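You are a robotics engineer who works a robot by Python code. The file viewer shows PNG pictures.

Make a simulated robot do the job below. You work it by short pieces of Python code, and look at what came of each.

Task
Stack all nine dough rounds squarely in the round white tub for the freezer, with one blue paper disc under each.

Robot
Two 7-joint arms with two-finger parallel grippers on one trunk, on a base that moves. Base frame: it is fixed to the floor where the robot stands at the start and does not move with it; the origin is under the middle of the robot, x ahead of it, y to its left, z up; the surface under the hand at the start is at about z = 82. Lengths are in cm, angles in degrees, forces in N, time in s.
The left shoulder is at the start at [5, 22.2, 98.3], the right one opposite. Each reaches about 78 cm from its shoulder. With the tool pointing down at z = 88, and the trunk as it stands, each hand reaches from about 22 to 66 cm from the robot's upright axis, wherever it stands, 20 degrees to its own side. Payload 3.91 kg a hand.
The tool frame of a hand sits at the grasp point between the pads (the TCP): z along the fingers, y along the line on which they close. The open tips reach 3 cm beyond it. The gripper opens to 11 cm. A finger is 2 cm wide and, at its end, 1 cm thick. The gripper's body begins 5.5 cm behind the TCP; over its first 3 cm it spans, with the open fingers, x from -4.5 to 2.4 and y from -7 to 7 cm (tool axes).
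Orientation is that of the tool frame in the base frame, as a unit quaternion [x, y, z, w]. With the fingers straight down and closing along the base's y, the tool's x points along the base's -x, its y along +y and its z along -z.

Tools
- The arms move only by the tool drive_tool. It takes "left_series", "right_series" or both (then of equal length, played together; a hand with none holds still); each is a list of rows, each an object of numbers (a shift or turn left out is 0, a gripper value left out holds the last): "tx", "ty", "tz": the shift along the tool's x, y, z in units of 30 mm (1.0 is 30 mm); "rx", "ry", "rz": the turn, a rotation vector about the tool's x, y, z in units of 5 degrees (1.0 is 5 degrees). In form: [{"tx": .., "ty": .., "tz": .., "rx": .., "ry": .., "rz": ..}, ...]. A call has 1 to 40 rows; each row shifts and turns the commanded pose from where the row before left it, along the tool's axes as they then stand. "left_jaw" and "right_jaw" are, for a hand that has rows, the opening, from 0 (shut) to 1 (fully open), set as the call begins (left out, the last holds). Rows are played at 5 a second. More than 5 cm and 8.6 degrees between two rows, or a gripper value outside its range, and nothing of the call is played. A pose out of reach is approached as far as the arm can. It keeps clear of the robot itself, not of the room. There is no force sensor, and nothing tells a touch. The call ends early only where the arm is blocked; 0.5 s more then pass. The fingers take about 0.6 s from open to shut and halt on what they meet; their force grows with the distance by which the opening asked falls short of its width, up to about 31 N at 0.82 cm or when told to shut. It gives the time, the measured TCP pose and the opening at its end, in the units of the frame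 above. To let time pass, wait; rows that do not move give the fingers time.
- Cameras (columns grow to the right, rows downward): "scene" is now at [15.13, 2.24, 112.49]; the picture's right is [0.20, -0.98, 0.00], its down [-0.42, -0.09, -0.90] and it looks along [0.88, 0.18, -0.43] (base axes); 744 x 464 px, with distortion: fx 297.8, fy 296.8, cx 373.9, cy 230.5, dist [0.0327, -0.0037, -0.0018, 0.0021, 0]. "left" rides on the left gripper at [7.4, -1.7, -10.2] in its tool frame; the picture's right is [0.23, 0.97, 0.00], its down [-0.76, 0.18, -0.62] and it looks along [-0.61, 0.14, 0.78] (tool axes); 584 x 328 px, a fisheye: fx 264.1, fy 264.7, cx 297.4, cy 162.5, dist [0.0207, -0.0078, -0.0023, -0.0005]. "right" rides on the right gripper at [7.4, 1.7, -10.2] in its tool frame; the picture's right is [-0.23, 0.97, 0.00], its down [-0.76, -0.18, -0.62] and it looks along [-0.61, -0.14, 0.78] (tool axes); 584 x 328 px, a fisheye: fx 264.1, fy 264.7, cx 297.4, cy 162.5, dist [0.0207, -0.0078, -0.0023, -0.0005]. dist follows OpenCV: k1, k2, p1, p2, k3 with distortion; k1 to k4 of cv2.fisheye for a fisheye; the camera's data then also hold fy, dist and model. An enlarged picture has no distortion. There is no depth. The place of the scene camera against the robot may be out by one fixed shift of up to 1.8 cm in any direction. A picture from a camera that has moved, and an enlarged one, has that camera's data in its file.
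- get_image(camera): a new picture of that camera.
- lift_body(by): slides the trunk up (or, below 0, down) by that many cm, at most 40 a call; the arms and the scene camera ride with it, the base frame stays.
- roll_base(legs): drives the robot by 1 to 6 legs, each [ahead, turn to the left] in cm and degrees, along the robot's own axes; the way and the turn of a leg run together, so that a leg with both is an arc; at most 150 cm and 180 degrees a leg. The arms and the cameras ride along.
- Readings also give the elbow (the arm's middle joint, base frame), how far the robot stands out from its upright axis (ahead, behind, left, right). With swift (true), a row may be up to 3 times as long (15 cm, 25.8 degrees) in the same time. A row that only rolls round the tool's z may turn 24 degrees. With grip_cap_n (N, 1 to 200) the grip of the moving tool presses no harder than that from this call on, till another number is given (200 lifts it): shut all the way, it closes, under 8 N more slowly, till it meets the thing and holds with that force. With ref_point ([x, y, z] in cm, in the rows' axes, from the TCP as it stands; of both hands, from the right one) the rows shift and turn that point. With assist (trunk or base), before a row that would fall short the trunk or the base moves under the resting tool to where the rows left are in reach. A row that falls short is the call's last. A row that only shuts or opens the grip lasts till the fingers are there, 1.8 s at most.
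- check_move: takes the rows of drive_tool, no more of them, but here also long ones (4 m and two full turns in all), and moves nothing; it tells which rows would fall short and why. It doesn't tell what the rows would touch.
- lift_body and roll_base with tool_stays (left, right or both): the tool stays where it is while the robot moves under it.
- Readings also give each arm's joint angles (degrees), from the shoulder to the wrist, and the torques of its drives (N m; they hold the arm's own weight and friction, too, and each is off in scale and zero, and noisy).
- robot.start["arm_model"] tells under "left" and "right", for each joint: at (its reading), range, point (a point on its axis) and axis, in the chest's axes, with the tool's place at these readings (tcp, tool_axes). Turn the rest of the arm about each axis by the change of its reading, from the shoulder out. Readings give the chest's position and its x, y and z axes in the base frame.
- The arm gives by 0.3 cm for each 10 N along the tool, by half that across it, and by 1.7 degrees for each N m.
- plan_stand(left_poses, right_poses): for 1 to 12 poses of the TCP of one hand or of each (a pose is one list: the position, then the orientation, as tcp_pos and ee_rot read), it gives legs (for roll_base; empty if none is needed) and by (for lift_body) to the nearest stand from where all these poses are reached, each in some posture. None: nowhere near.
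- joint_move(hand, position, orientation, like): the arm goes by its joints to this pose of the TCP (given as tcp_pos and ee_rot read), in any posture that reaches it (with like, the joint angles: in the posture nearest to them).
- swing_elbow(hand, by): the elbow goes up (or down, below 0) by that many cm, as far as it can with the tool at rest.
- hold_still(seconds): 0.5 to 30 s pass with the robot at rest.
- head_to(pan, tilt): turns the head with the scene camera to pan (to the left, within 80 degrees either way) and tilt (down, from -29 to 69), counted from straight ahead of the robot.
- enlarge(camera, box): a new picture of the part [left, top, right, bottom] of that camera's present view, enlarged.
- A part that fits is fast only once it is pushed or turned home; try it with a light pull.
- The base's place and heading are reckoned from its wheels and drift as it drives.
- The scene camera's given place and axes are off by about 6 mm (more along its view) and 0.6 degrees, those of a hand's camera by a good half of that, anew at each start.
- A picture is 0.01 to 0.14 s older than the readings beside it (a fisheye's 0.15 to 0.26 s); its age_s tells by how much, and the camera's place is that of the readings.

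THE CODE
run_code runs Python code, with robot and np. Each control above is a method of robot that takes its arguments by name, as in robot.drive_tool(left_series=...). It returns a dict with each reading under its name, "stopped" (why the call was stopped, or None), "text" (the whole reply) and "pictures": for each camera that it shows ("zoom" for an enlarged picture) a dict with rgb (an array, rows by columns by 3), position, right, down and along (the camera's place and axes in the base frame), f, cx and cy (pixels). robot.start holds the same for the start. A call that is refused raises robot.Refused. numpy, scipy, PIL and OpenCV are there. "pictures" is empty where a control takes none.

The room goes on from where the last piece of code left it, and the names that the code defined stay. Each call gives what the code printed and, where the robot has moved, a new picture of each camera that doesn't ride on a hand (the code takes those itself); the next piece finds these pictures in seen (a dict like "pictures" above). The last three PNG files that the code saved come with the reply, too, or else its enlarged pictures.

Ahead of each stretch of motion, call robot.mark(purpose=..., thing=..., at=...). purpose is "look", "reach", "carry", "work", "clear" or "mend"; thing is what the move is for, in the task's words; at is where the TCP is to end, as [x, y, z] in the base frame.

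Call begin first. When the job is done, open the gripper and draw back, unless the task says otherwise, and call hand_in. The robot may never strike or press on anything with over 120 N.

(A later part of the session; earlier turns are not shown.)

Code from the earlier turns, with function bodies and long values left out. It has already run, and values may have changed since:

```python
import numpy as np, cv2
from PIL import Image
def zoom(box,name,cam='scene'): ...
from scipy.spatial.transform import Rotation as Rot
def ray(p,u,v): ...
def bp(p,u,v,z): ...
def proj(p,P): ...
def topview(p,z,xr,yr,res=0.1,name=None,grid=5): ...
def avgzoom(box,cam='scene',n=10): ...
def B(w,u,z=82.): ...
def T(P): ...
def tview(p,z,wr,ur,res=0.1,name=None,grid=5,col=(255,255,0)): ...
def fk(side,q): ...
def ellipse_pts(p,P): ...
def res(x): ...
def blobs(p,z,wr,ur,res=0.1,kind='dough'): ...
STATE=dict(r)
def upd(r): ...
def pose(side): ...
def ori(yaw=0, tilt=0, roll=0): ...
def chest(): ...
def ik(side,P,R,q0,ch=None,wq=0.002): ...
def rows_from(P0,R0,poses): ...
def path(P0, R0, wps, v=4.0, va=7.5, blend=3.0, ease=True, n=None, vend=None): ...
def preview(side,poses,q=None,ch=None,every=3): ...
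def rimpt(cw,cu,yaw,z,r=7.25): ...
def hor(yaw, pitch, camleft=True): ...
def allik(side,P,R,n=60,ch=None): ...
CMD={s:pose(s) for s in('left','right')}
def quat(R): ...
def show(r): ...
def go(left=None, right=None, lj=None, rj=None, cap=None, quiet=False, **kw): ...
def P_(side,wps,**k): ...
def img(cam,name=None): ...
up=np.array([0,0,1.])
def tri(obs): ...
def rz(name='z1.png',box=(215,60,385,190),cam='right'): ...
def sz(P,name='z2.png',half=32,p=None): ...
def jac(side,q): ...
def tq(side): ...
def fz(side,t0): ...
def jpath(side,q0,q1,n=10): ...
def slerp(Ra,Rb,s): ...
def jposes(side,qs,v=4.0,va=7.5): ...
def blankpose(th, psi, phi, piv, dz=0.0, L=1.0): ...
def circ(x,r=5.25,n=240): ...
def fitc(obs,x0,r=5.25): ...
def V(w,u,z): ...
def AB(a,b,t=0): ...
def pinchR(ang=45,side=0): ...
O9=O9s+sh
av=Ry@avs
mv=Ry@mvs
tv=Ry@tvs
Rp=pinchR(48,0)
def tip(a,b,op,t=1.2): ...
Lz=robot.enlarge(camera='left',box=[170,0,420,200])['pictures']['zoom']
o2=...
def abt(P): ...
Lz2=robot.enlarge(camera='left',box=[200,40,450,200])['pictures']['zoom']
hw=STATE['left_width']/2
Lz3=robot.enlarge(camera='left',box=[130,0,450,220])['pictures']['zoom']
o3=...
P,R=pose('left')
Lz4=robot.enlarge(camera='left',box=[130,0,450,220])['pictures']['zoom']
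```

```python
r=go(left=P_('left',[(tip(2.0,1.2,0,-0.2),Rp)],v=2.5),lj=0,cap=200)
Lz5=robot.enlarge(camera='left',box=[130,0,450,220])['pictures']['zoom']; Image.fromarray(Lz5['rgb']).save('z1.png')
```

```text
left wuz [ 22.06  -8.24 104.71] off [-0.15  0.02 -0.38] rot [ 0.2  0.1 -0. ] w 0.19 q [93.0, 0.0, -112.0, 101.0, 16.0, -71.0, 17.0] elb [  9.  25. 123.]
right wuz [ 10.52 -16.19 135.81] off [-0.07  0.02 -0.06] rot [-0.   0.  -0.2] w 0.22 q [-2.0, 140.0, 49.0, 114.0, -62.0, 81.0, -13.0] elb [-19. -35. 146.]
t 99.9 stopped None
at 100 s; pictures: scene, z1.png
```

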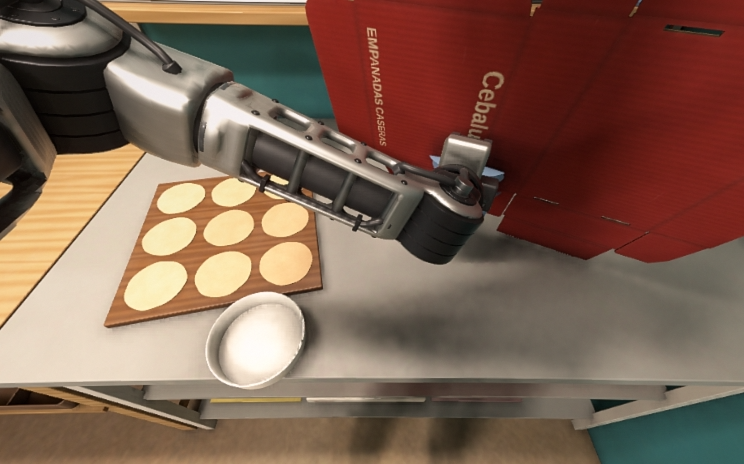

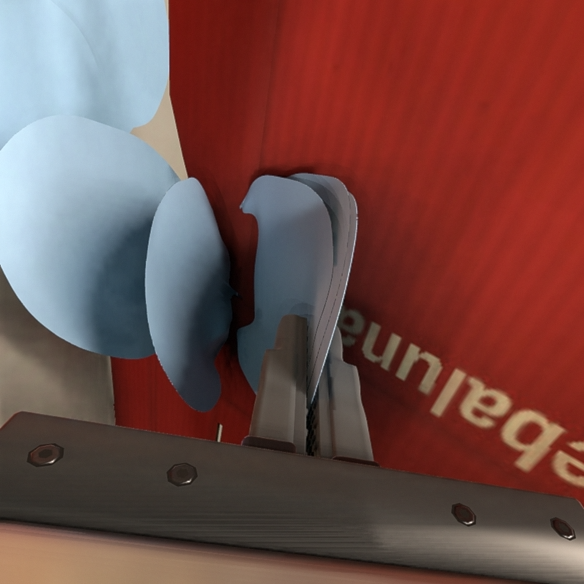

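```python
robot.mark(purpose='work',thing='blue paper discs',at=tip(-7,1.2,0,1.6).tolist())
r=go(left=P_('left',[(tip(-2.5,1.0,0,1.2),Rp)],v=1.2))
Lz6=robot.enlarge(camera='left',box=[130,0,450,220])['pictures']['zoom']; Image.fromarray(Lz6['rgb']).save('z1.png')
```

```text
left wuz [ 24.2   -7.71 100.87] off [-0.15 -0.05 -0.06] rot [-0.  -0.2  0.2] w 0.19 q [89.0, -0.0, -117.0, 95.0, 10.0, -66.0, 20.0] elb [  9.  25. 121.]
right wuz [ 10.67 -16.04 135.85] off [ 0.08  0.18 -0.02] rot [0.1 1.7 0.2] w 0.24 q [-2.0, 139.0, 49.0, 115.0, -62.0, 80.0, -12.0] elb [-19. -36. 146.]
t 101.6 stopped None
at 102 s; pictures: scene, z1.png
```

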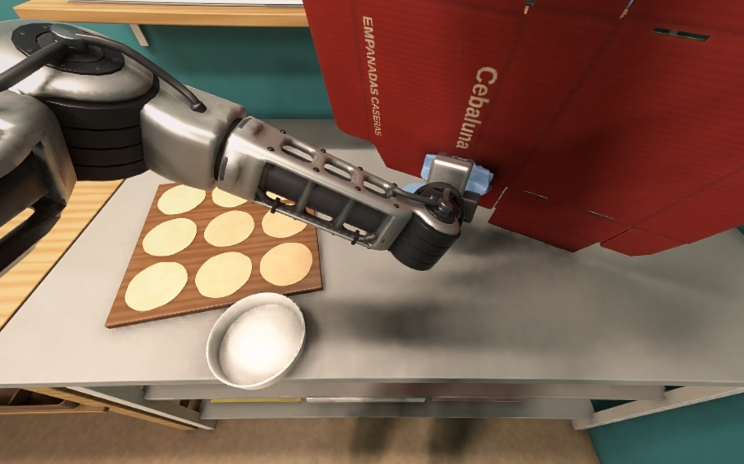

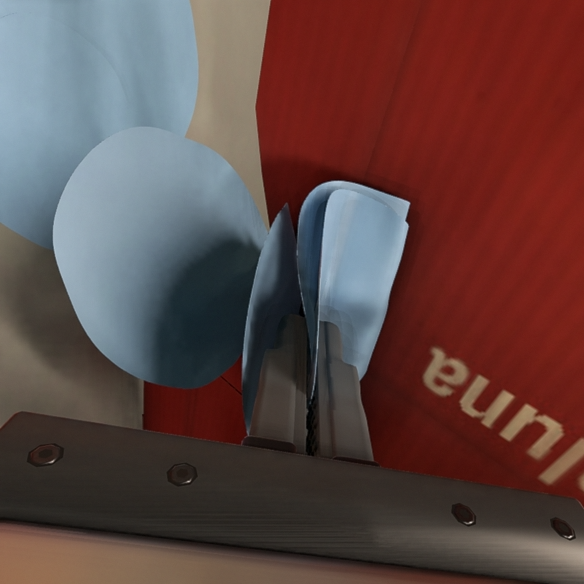

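```python
print(tq('left'),tq('right'))
z=robot.enlarge(camera='left',box=[240,70,380,190])['pictures']['zoom']; Image.fromarray(z['rgb']).save('z1.png')
z=zoom([400,130,530,230],'z2.png')
R11=img('right','r1.png')
```

```text
[11.87  1.94  4.34 -1.02 -0.31 -0.84  0.06] [ 3.25  4.12  2.92 -5.8  -0.83  0.82 -0.29]
at 102 s; pictures: z1.png, z2.png, r1.png
```

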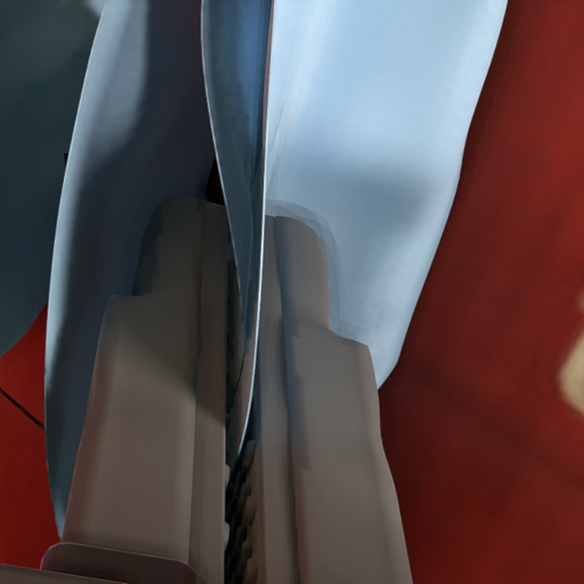

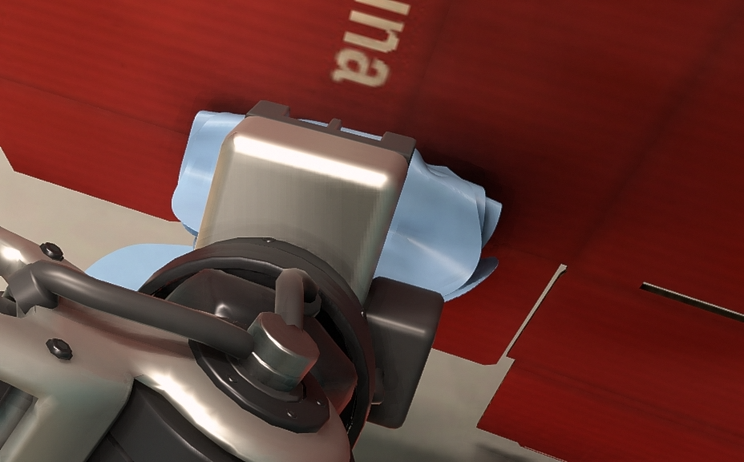

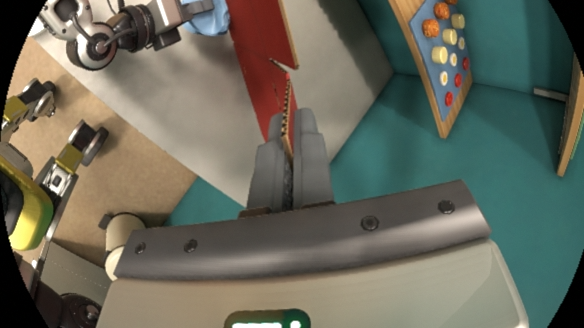

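```python
def step(a,t,b=1.0,name=None):
    r=go(left=P_('left',[(tip(a,b,0,t),Rp)],v=0.8),quiet=True)
    offl=abt(pose('left')[0])-abt(CMD['left'][0]); offr=abt(pose('right')[0])-abt(CMD['right'][0])
    er=np.degrees(Rot.from_matrix(CMD['right'][1].T@pose('right')[1]).as_rotvec())
    print(a,t,'offL',offl.round(2),'offR',offr.round(2),'rotR',er.round(1),'w',STATE['left_width'],STATE['right_width'],'\n   ',tq('left'),tq('right'))
    z=robot.enlarge(camera='left',box=[170,20,430,210])['pictures']['zoom']
    if name: Image.fromarray(z['rgb']).save(name)
    return z
z=step(-3.0,0.2,name='z1.png')
z=step(-4.0,0.2,name='z2.png')
```

```text
-3.0 0.2 offL [ 0.08  0.14 -0.05] offR [-0.04 -0.02  0.21] rotR [0.2 0.4 0.1] w 0.19 0.24 
    [ 1.199e+01  8.000e-01  4.680e+00 -1.400e-01 -4.700e-01 -4.700e-01
  1.000e-02] [ 3.71  3.51  3.43 -5.74 -0.77 -0.12 -0.08]
-4.0 0.2 offL [ 0.17  0.11 -0.19] offR [-0.13 -0.08  0.15] rotR [0.4 0.1 0. ] w 0.19 0.24 
    [ 9.99  0.78  3.35 -0.96  0.   -0.53  0.03] [ 4.28  4.06  4.3  -6.95 -0.98 -0.1  -0.09]
at 104 s; pictures: scene, z1.png, z2.png
```

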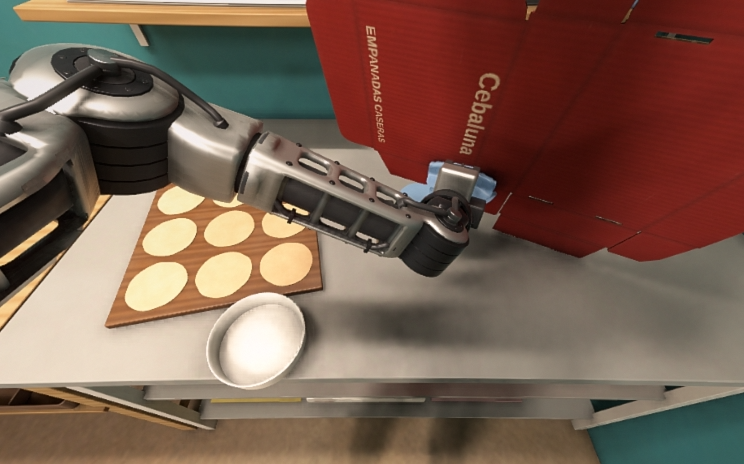

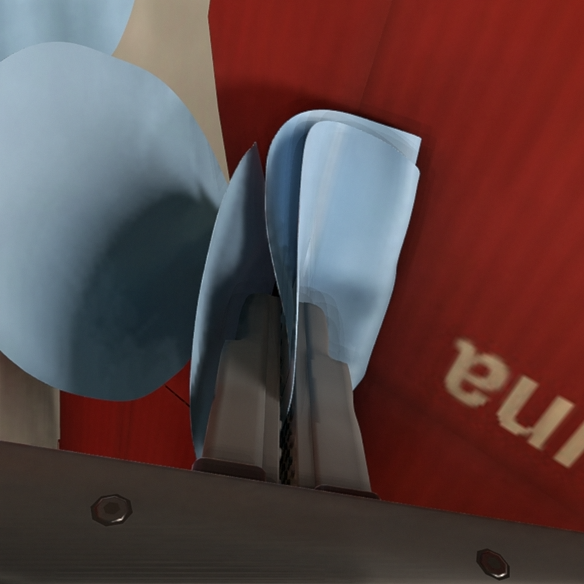

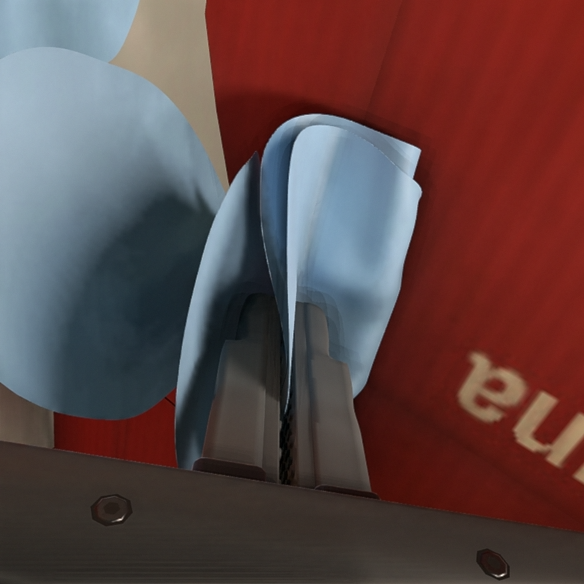

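```python
z=step(-5.0,0.2,name='z1.png')
if abs(tq('left')[0]-12)<6: z=step(-6.0,0.3,name='z2.png')
```

```text
-5.0 0.2 offL [ 0.33  0.03 -0.33] offR [-0.35 -0.08  0.18] rotR [ 0.6  0.  -0.2] w 0.19 0.24 
    [ 8.65  2.16  2.14 -1.29  0.61 -0.35  0.09] [ 5.55  3.39  5.39 -7.27 -1.22 -0.23  0.01]
-6.0 0.3 offL [ 0.54  0.1  -0.29] offR [-0.28  0.08  0.25] rotR [ 0.8  0.1 -0.1] w 0.17 0.24 
    [ 7.67  2.93  1.08 -1.78  1.1  -0.32  0.16] [ 6.59  3.34  5.83 -8.08 -1.4  -0.14 -0.01]
at 111 s; pictures: scene, z1.png, z2.png
```

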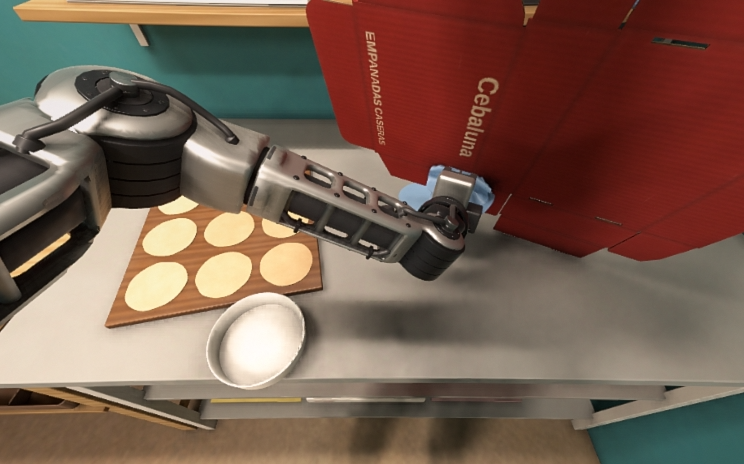

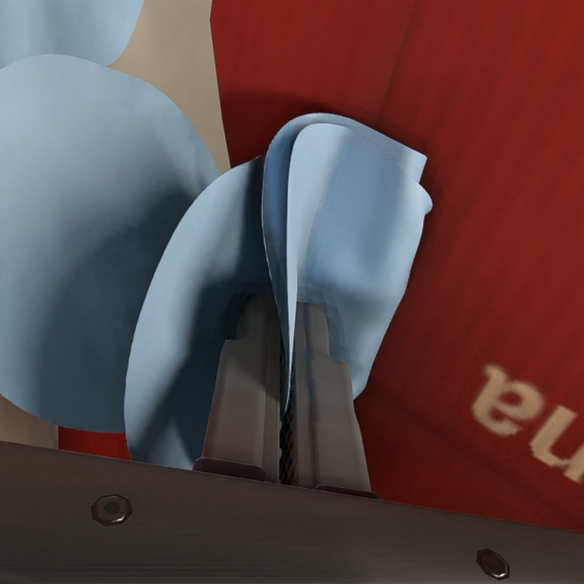

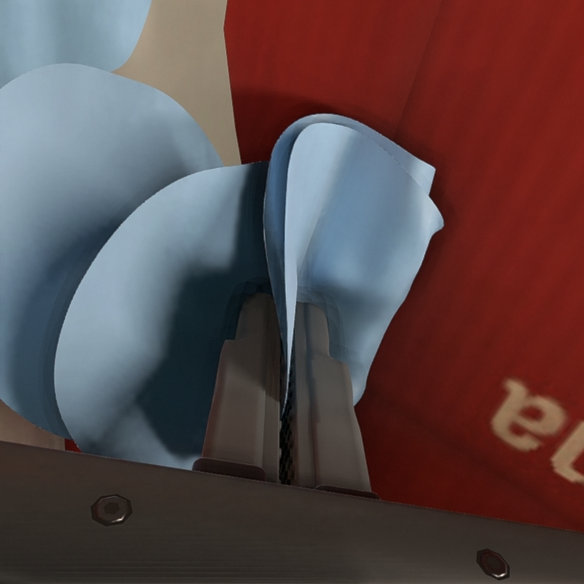

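```python
r=upd(robot.hold_still(seconds=1.0)); show(r)
print(tq('left'),tq('right'))
z=robot.enlarge(camera='left',box=[170,20,430,210])['pictures']['zoom']; Image.fromarray(z['rgb']).save('z1.png')
z=zoom([400,135,520,235],'z2.png')
z=robot.enlarge(camera='right',box=[170,0,310,80])['pictures']['zoom']; Image.fromarray(z['rgb']).save('z3.png')
```

```text
left wuz [24.82 -9.02 97.74] off [-0.27 -0.06  0.1 ] rot [-0.5 -0.3  0.2] w 0.2 q [84.0, -3.0, -118.0, 88.0, 6.0, -64.0, 21.0] elb [  9.  24. 118.]
right wuz [ 10.73 -16.03 135.66] off [ 0.14  0.18 -0.21] rot [ 0.5  0.3 -0.1] w 0.24 q [-2.0, 140.0, 49.0, 115.0, -62.0, 80.0, -13.0] elb [-19. -35. 146.]
t 113.0 stopped None
[ 9.78  1.44  2.78 -0.88  0.44 -0.44  0.1 ] [ 5.07  3.64  4.99 -7.25 -1.12 -0.07 -0.06]
at 113 s; pictures: scene, z1.png, z2.png, z3.png
```

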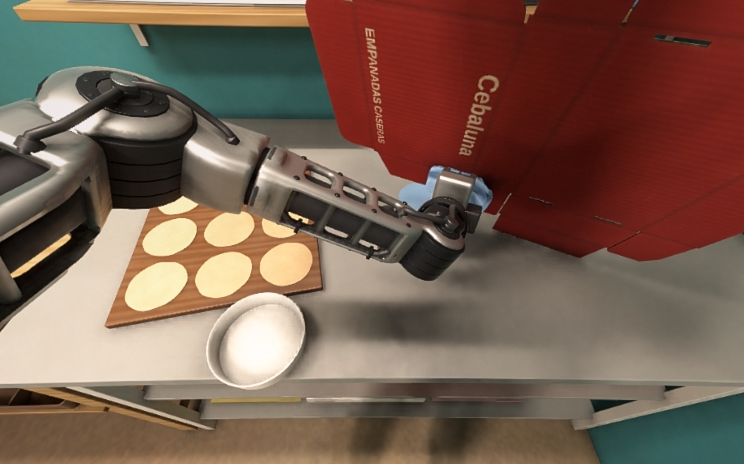

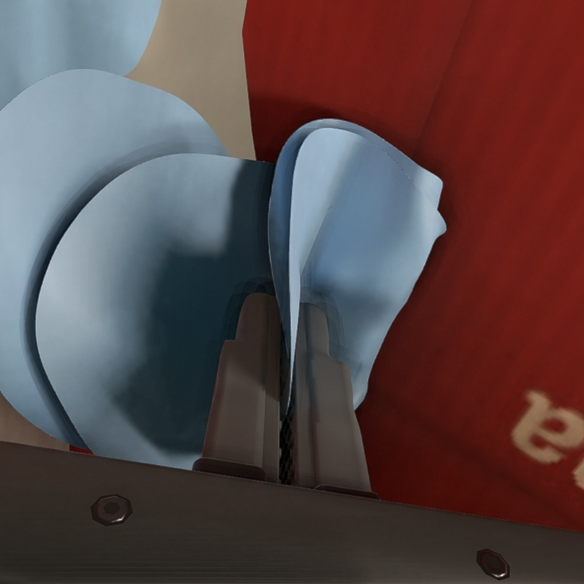

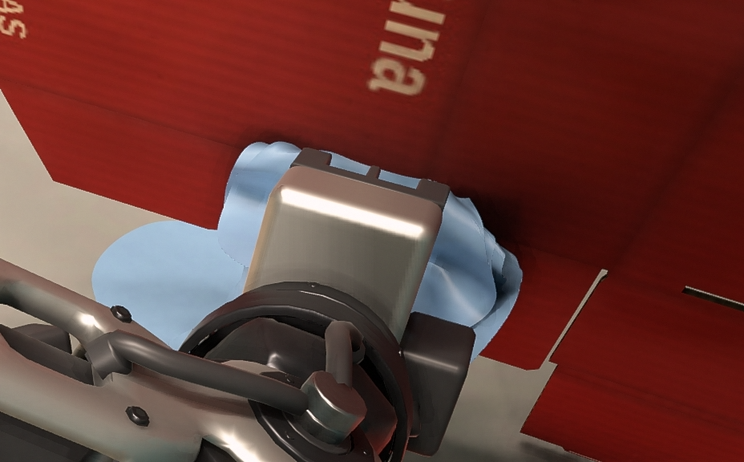

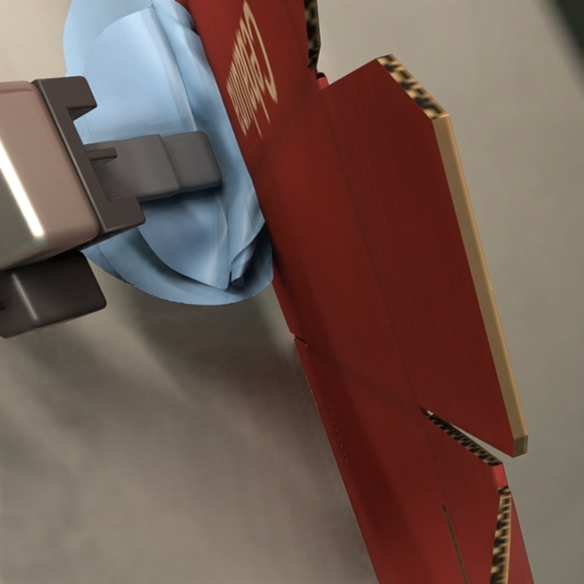

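```python
for i,(a,t) in enumerate(((-7.0,0.5),(-8.0,0.8),(-9.0,1.1))):
    z=step(a,t,name='z%d.png'%(i+1))
    if tq('left')[0]<5.0: break
```

```text
-7.0 0.5 offL [ 0.47 -0.04 -0.41] offR [-0.34  0.03  0.22] rotR [ 0.7  0.2 -0.1] w 0.21 0.24 
    [ 7.33  2.53  1.18 -1.98  1.37 -0.37  0.11] [ 6.17  3.38  5.95 -8.32 -1.35  0.15 -0.05]
-8.0 0.8 offL [ 0.75 -0.06 -0.41] offR [-0.47  0.07  0.39] rotR [ 1.   0.3 -0.3] w 0.2 0.24 
    [ 5.48  4.   -0.89 -2.58  2.24 -0.48  0.21] [ 6.79  3.6   6.35 -8.96 -1.67  0.5  -0.03]
-9.0 1.1 offL [ 0.97 -0.07 -0.59] offR [-0.85  0.08  0.37] rotR [ 1.6  0.4 -0.4] w 0.28 0.24 
    [ 2.96  7.34 -3.1  -4.12  3.7  -0.39  0.21] [ 8.880e+00  3.520e+00  8.320e+00 -1.065e+01 -2.090e+00  7.800e-01
 -1.000e-02]
at 117 s; pictures: scene, z1.png, z2.png, z3.png
```

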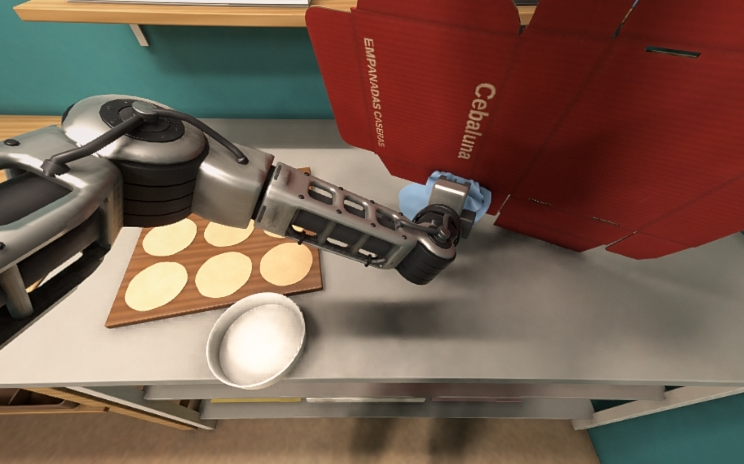

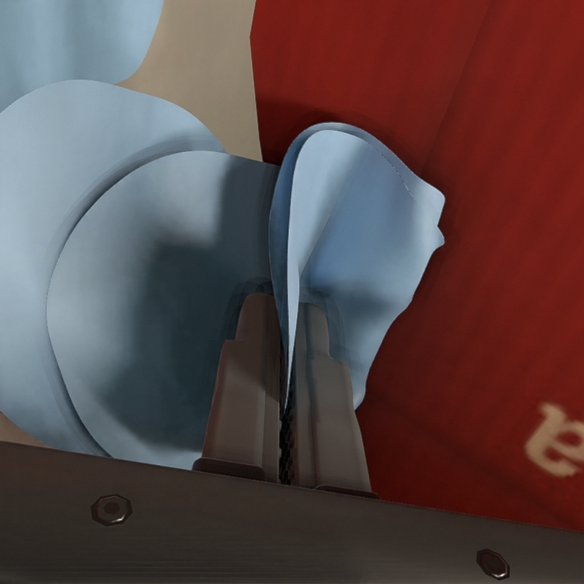

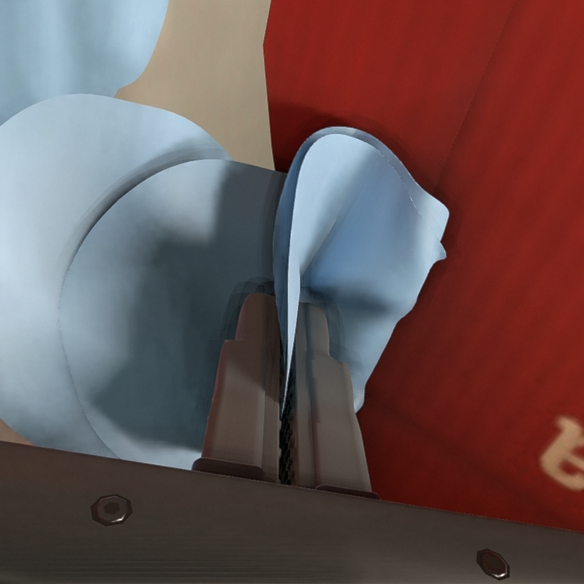

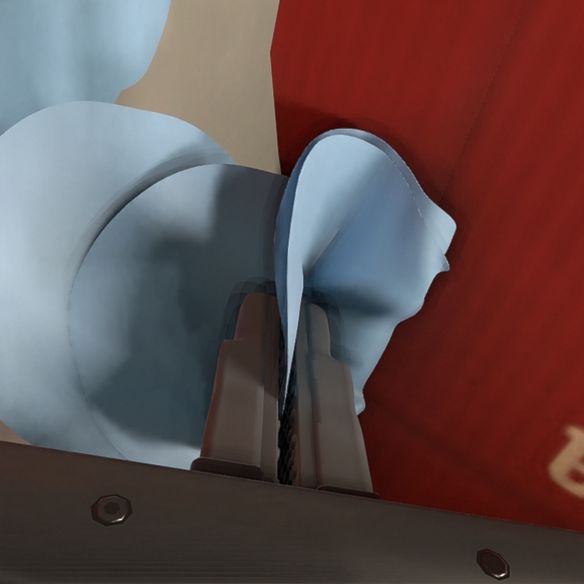

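```python
r=upd(robot.hold_still(seconds=1.0)); show(r)
print(tq('left'),tq('right'))
z=robot.enlarge(camera='left',box=[170,20,430,210])['pictures']['zoom']; Image.fromarray(z['rgb']).save('z1.png')
z=zoom([405,150,515,240],'z2.png')
R12=img('right'); Image.fromarray(np.vstack([R11['rgb'][:230],R12['rgb'][:230]])).save('r1.png')
```

```text
left wuz [25.86 -9.06 95.76] off [-0.49 -0.42  0.94] rot [-2.4 -1.1  0.3] w 0.28 q [80.0, -4.0, -119.0, 84.0, 0.0, -61.0, 23.0] elb [  9.  23. 116.]
right wuz [ 10.92 -15.95 135.03] off [ 0.33  0.26 -0.84] rot [ 1.5  0.3 -0.3] w 0.24 q [-3.0, 140.0, 49.0, 115.0, -62.0, 80.0, -13.0] elb [-18. -35. 146.]
t 117.6 stopped None
[ 3.08  6.99 -2.79 -3.75  3.7  -0.49  0.21] [  9.12   3.38   8.22 -10.52  -2.18   0.62   0.08]
at 118 s; pictures: scene, z1.png, z2.png, r1.png
```

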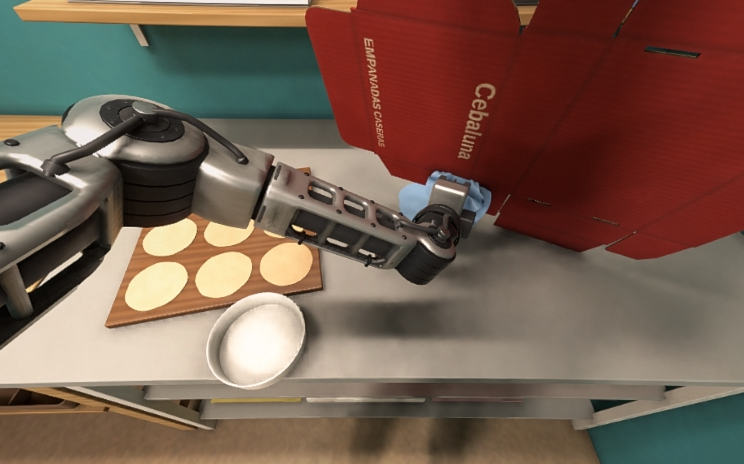

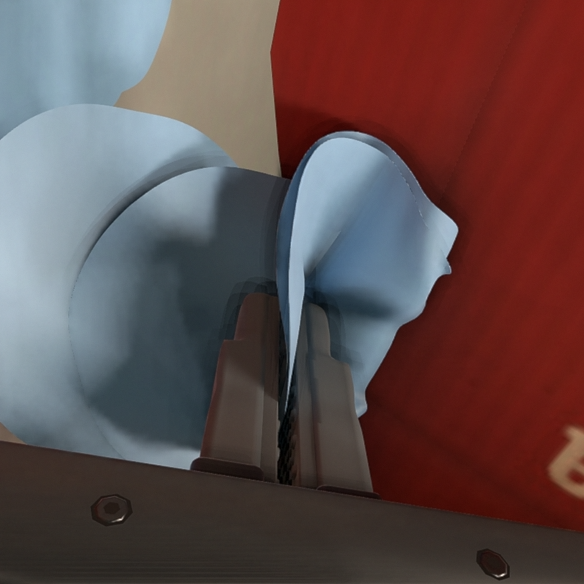

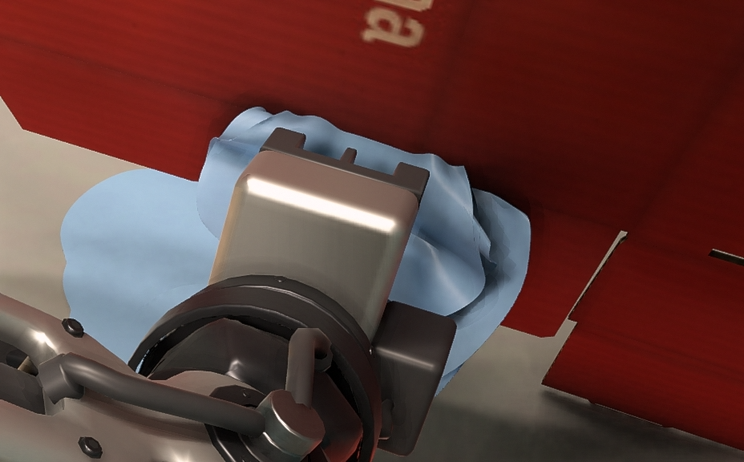

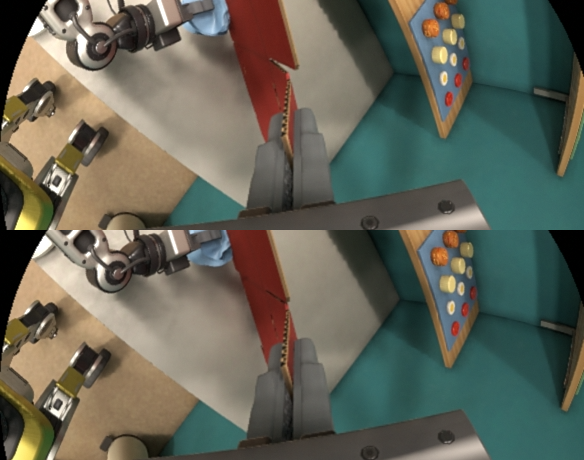

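```python
def tipR(a,b,t,ang):
    R=pinchR(ang); return (AB(a,b,t)-3*R[:,2],R)
wps=[tipR(-6.2,1.2,0.6,50),tipR(-4.9,2.4,0.5,68),tipR(-4.4,3.2,0.5,82)]
ps=P_('left',wps,v=1.2,va=6,blend=0.8)
print(robot.check_move(left_series=rows_from(*CMD['left'],ps+[tipR(-3,14,0.5,82)]))['text'])
r=go(left=ps); print(tq('left'),tq('right'))
def looks():
    z=robot.enlarge(camera='left',box=[150,0,450,220])['pictures']['zoom']; Image.fromarray(z['rgb']).save('z1.png')
    z=robot.enlarge(camera='right',box=[150,0,310,90])['pictures']['zoom']; Image.fromarray(z['rgb']).save('z3.png')
    z=zoom([385,130,535,250],'z2.png')
looks()
```

```text
every row is in reach
left wuz [22.61 -7.61 96.47] off [-0.02  0.07 -0.18] rot [-0.2 -0.2 -0.1] w 0.18 q [66.0, -4.0, -124.0, 77.0, -41.0, -82.0, 38.0] elb [  6.  23. 109.]
right wuz [ 10.62 -16.03 135.96] off [0.03 0.19 0.09] rot [ 0.1  0.2 -0.1] w 0.24 q [-2.0, 140.0, 49.0, 115.0, -62.0, 81.0, -12.0] elb [-19. -35. 146.]
t 120.0 stopped None
[11.32 -2.7   4.12  0.85 -1.01 -1.    0.06] [ 2.7   3.47  2.87 -5.05 -0.67 -0.16 -0.17]
at 121 s; pictures: scene, z1.png, z3.png, z2.png
```

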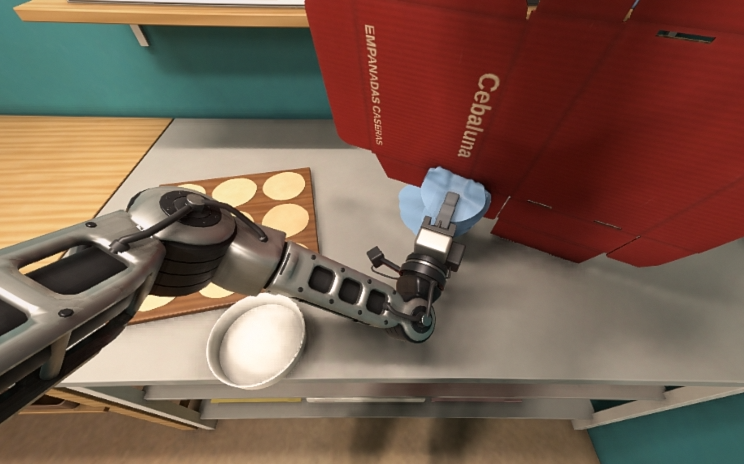

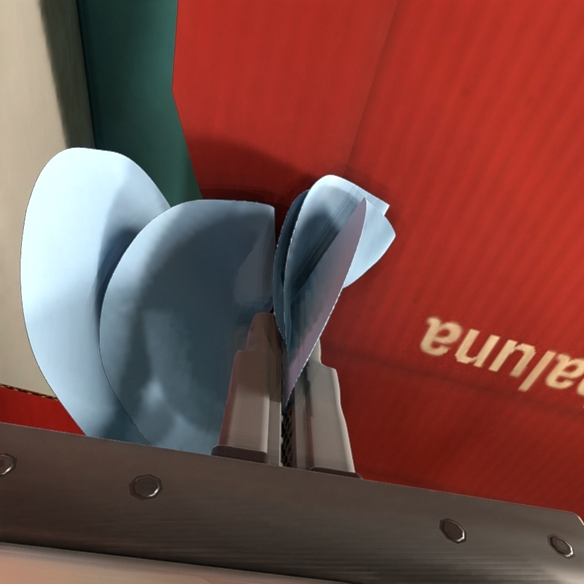

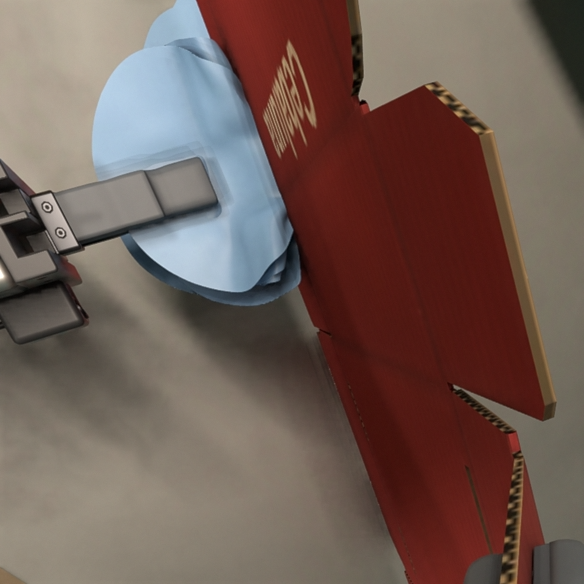

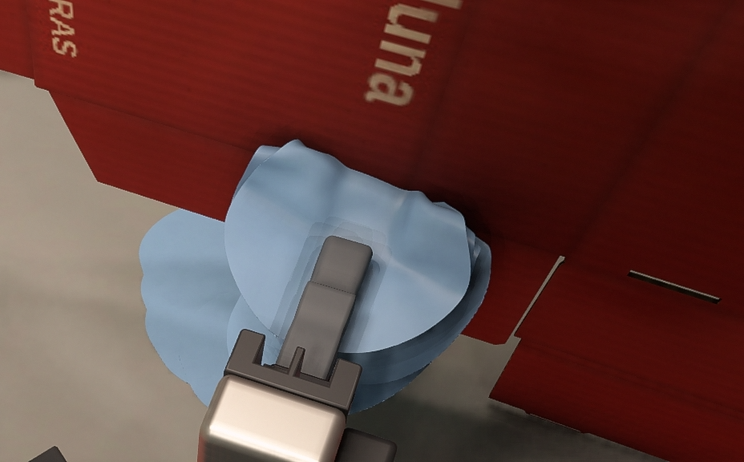

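```python
robot.mark(purpose='mend',thing='blue paper discs',at=tipR(-6,13,0.5,82)[0].tolist())
r=go(left=[CMD['left']],lj=3.0,quiet=True)
ps=P_('left',[tipR(-4.0,11,0.5,82),tipR(-5.5,12.5,0.5,80)],v=2.5)
r=go(left=ps)
def looks():
    global LZ,SZ,RZ
    LZ=robot.enlarge(camera='left',box=[130,0,450,220])['pictures']['zoom']; Image.fromarray(LZ['rgb']).save('z1.png')
    RZ=robot.enlarge(camera='right',box=[150,0,310,90])['pictures']['zoom']; Image.fromarray(RZ['rgb']).save('z3.png')
    SZ=zoom([385,130,535,260],'z2.png')
looks()
```

```text
left wuz [14.76 -4.3  92.13] off [-0.18  0.04 -0.41] rot [ 0.1 -0.2  0.1] w 3.03 q [56.0, 3.0, -124.0, 88.0, -51.0, -89.0, 31.0] elb [  4.  27. 105.]
right wuz [ 10.49 -16.19 135.92] off [-0.1   0.02  0.05] rot [ 0.1 -0.1 -0.3] w 0.23 q [-2.0, 140.0, 49.0, 114.0, -62.0, 81.0, -13.0] elb [-19. -35. 146.]
t 123.0 stopped None
at 123 s; pictures: scene, z1.png, z3.png, z2.png
```

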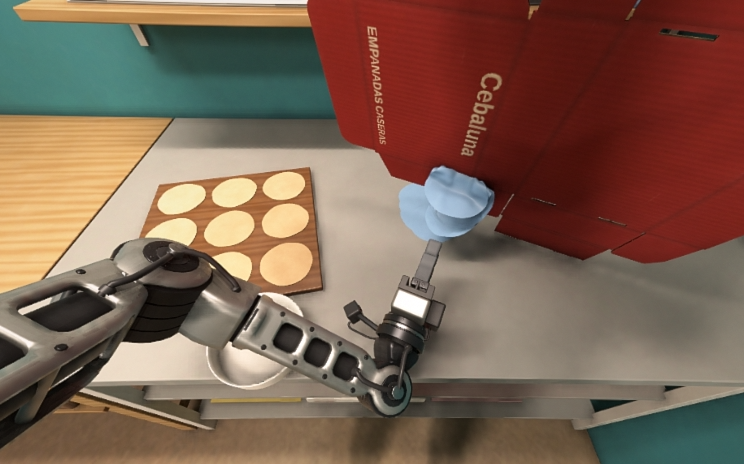

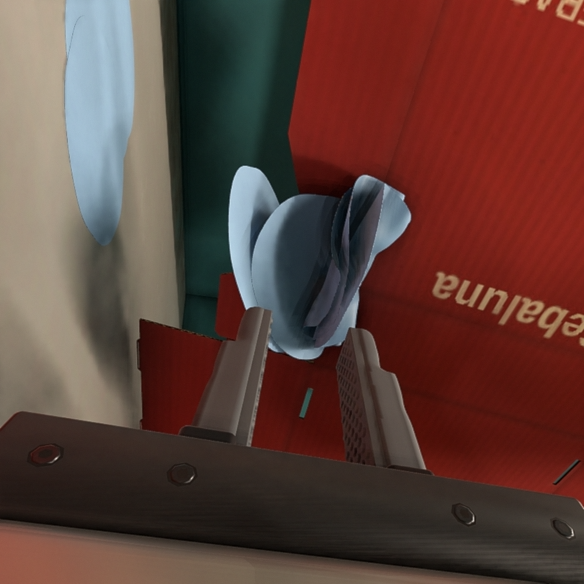

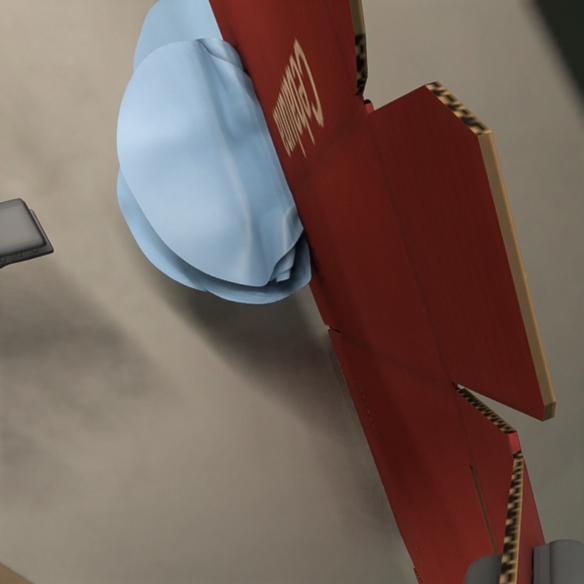

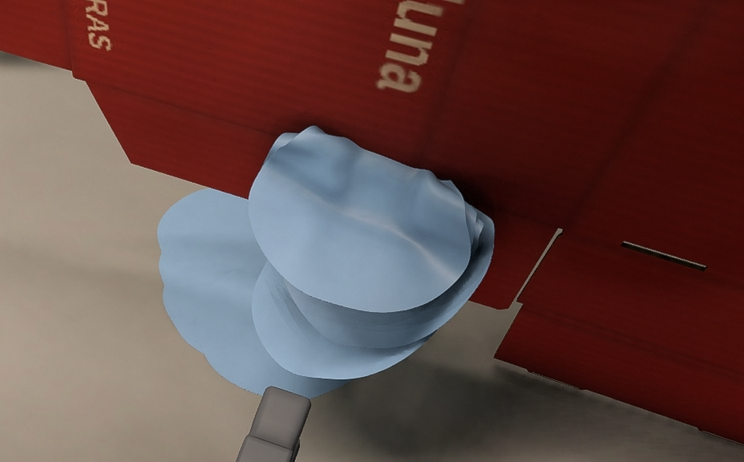

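```python
def report(x,e,k):
    P,R=circ(x); A=np.array([abt(p) for p in P]); n=R[:,2]
    print(k,x.round(1),round(e,1),'centre',abt(B(*x[:3])).round(1),'free',A[A[:,1].argmax()].round(1),'left',A[A[:,2].argmax()].round(1),'right',A[A[:,2].argmin()].round(1),'n',np.round([n@av,n@mv,n@tv],2))
o4={5:([(246,166),(234,178),(229,220),(233,265),(245,305),(262,172),(277,200)],[(268,262),(254,290),(255,330),(275,362),(315,378),(360,373),(400,358),(430,338)]),
6:([(335,196),(300,195),(272,212),(254,250),(254,290),(270,345),(300,360)],[(285,280),(305,320),(345,345),(385,349),(430,335),(470,295),(492,250)]),
9:([(383,195),(381,225),(368,265),(350,305),(335,335)],[(249,200),(262,255),(300,295),(360,312),(420,305),(460,275)])}
X4={}
for k,(a,b) in o4.items():
    best=None
    for p0 in (-30,-10,10):
        x,e=fitc([(LZ,np.array(a,float)),(SZ,np.array(b,float))],[25,-9,{5:93,6:97,9:100}[k],p0,0])
        if best is None or e<best[1]: best=(x,e)
    X4[k]=best[0]; report(*best,k)
P,R=pose('left'); print(abt(P+3*R[:,2]))
```

```text
5 [ 25.5  -9.7  92.   -7.8 -30.3] 1.7 centre [-9.5  4.5 -0.2] free [-9.6  9.7 -0.3] left [-11.6   4.5   4.6] right [-7.4  4.5 -5. ] n [0.91 0.01 0.4 ]
6 [ 25.8 -10.7  95.  -35.6 -42.5] 2.4 centre [-6.9  2.9 -1. ] free [-9.4  7.4 -1.9] left [-8.2  2.2  4. ] right [-5.7  3.7 -6.1] n [0.82 0.5  0.27]
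9 [ 25.5  -9.4  97.5 -26.3  -8.8] 2.2 centre [-4.3  2.8  0. ] free [-5.  8.  0.] left [-4.   2.8  5.3] right [-4.5  2.7 -5.2] n [ 0.99  0.13 -0.05]
[-5.8243941  12.80998577  0.44873814]
at 123 s; pictures: none, as the robot has not moved
```

```python
Pr,Rr=CMD['right']; nr=(Pr+13*up+V(1.5,-1.5,0),Rr)
O9=O9+13*up+V(1.5,-1.5,0)
nl=tipR(-9.5,14.5,0.0,85)
print(robot.check_move(right_series=rows_from(Pr,Rr,[nr]),left_series=rows_from(*CMD['left'],[nl]))['text'])
robot.mark(purpose='mend',thing='blue paper discs',at=nl[0].tolist())
r=go(right=P_('right',[nr],v=1.6,n=11),left=P_('left',[nl],n=11),lj=3.5)
def looks(c=None):
    global LZ,SZ,RZ
    LZ=robot.enlarge(camera='left',box=[130,0,450,220])['pictures']['zoom']; Image.fromarray(LZ['rgb']).save('z1.png')
    RZ=robot.enlarge(camera='right',box=[150,0,310,90])['pictures']['zoom']; Image.fromarray(RZ['rgb']).save('z3.png')
    SZ=sz(AB(-6,3,0),'z2.png',half=62)
looks()
```

```text
every row is in reach
left wuz [ 15.67  -6.13 100.67] off [-0.16 -0.01 -0.17] rot [-0.1 -0.  -0.1] w 3.5 q [63.0, 2.0, -119.0, 97.0, -49.0, -91.0, 23.0] elb [  5.  26. 108.]
right wuz [ 12.21 -17.62 148.75] off [ 0.11  0.1  -0.12] rot [0.2 0.2 0. ] w 0.23 q [-10.0, 147.0, 62.0, 82.0, -62.0, 99.0, -29.0] elb [-16. -32. 148.]
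t 125.6 stopped None
at 126 s; pictures: scene, z1.png, z3.png, z2.png
```

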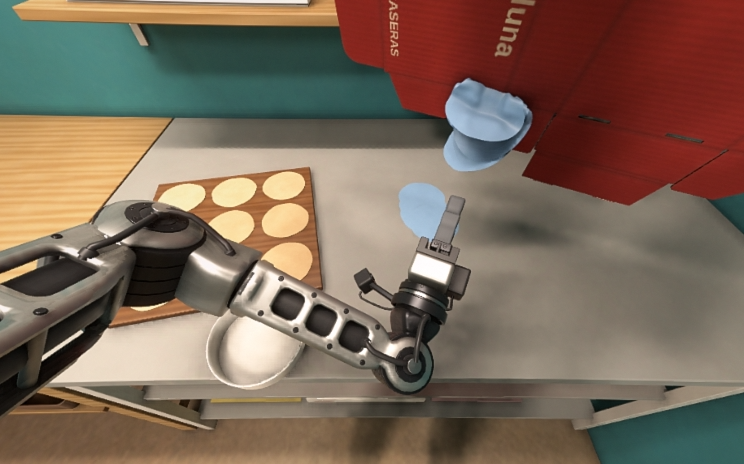

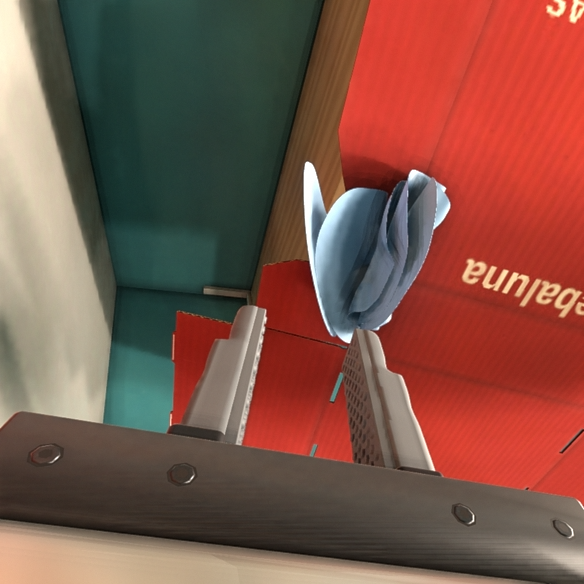

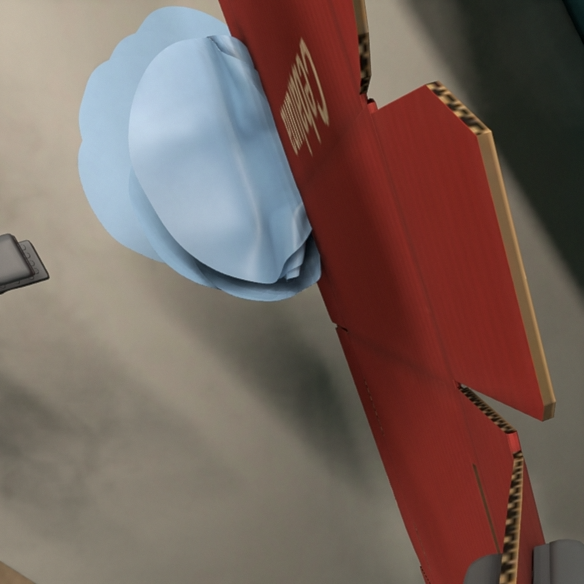

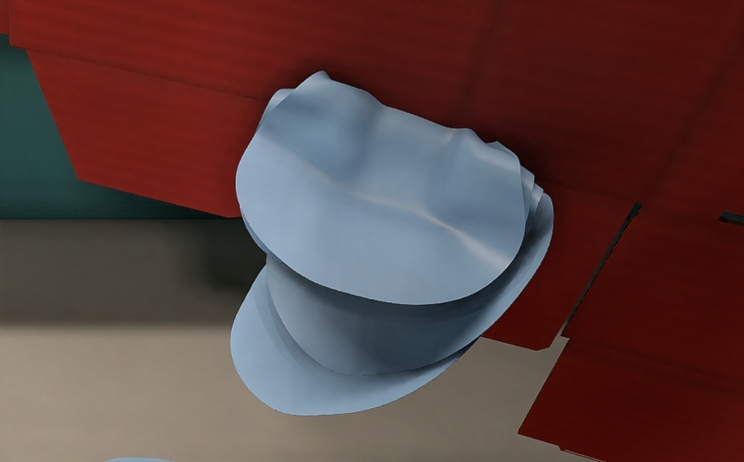

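```python
o5={5:([(308,162),(304,200),(306,245),(313,285),(325,325),(313,170),(326,210)],[(265,266),(240,305),(231,345),(243,385),(275,410),(320,415),(380,404),(430,380),(470,346)]),
6:([(380,190),(350,188),(328,213),(315,255),(318,295),(332,335),(348,341)],[(267,255),(272,305),(300,350),(345,372),(400,373),(450,358),(500,315),(535,265),(553,215)]),
9:([(433,180),(436,215),(425,255),(405,295),(380,325)],[(237,180),(250,230),(300,275),(360,297),(430,304),(490,290),(520,250)])}
X5={}
for k,(a,b) in o5.items():
    x0=X4[k]+np.array([1.5,-1.5,13,0,0])
    X5[k],e=fitc([(LZ,np.array(a,float)),(SZ,np.array(b,float))],x0); report(X5[k],e,k)
for nm,a,b in (('flap corner',(338,127),(78,179)),('cut end',(348,343),(638,206)),('a',(478,272),None),('cf corner',(177,312),(519,434))):
    if b: X,e=tri([(LZ,*a),(SZ,*b)]); print(nm,abt(X).round(1),e)
```

```text
5 [ 27.7 -11.2 105.   -9.4 -30.8] 1.6 centre [-9.8  3.9  0. ] free [-9.9  9.1 -0.1] left [-11.9   3.7   4.8] right [-7.7  3.9 -4.8] n [0.92 0.04 0.4 ]
6 [ 28.  -12.2 108.  -35.7 -42. ] 3.5 centre [-7.2  2.2 -0.8] free [-9.6  6.8 -1.6] left [-8.4  1.5  4.3] right [-6.   3.  -5.8] n [0.82 0.5  0.27]
9 [ 27.3 -11.  110.6 -20.6  -7.6] 5.6 centre [-4.3  2.4  0.1] free [-4.5  7.7  0.1] left [-4.2  2.4  5.4] right [-4.5  2.4 -5.1] n [ 1.    0.03 -0.03]
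flap corner [-9.5  1.6  9.9] [[38.1, -64.6], [67.2, 35.7]]
cut end [-5.7 -0.6 -8.4] [[-2.2, 4.1], [-8.2, -7.4]]
cf corner [-20.8   0.   -9. ] [[-1.3, 2.7], [-3.3, -4.2]]
at 126 s; pictures: none, as the robot has not moved
```

```python
def tipR(a,b,t,ang,roll=0,side=0):
    R=pinchR(ang,side)@Rot.from_euler('z',roll,degrees=True).as_matrix(); return (AB(a,b,t)-3*R[:,2],R)
G56=tipR(-8.9,4.4,-0.6,108,-18)
pre=(G56[0]-6.5*G56[1][:,2],G56[1])
ps=P_('left',[pre,G56],v=2,blend=1)
print(robot.check_move(left_series=rows_from(*CMD['left'],ps+[tipR(-16,1,2,135,-10)]))['text'])
print([round(min((p+R@np.array([x,y,z]))[2] for x in(-4.5,2.4) for y in(-7,7) for z in(-5.5,-8.5,-19)),1) for p,R in (pre,G56,tipR(-16,1,2,135,-10))])
robot.mark(purpose='reach',thing='blue paper discs',at=G56[0].tolist())
r=go(left=ps,lj=3.6)
looks()
```

```text
left hand would fall short: row 10 (row 10: the arm would meet the robot's body; short by 7.8 cm and 23.0 degrees; the last pose is in reach with the trunk moved by -35.0 cm; with assist the robot looks for a place from which the rows are in reach)
[np.float64(82.3), np.float64(86.3), np.float64(77.1)]
left wuz [ 24.51 -10.39 103.69] off [-0.08  0.18 -0.09] rot [ 0.1 -0.3 -0.1] w 3.58 q [60.0, -12.0, -116.0, 54.0, -66.0, -86.0, 64.0] elb [  4.  19. 107.]
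right wuz [ 12.21 -17.62 148.75] off [ 0.11  0.1  -0.12] rot [0.2 0.2 0. ] w 0.23 q [-10.0, 147.0, 62.0, 82.0, -62.0, 99.0, -29.0] elb [-16. -32. 148.]
t 127.8 stopped None
at 128 s; pictures: scene, z1.png, z3.png, z2.png
```

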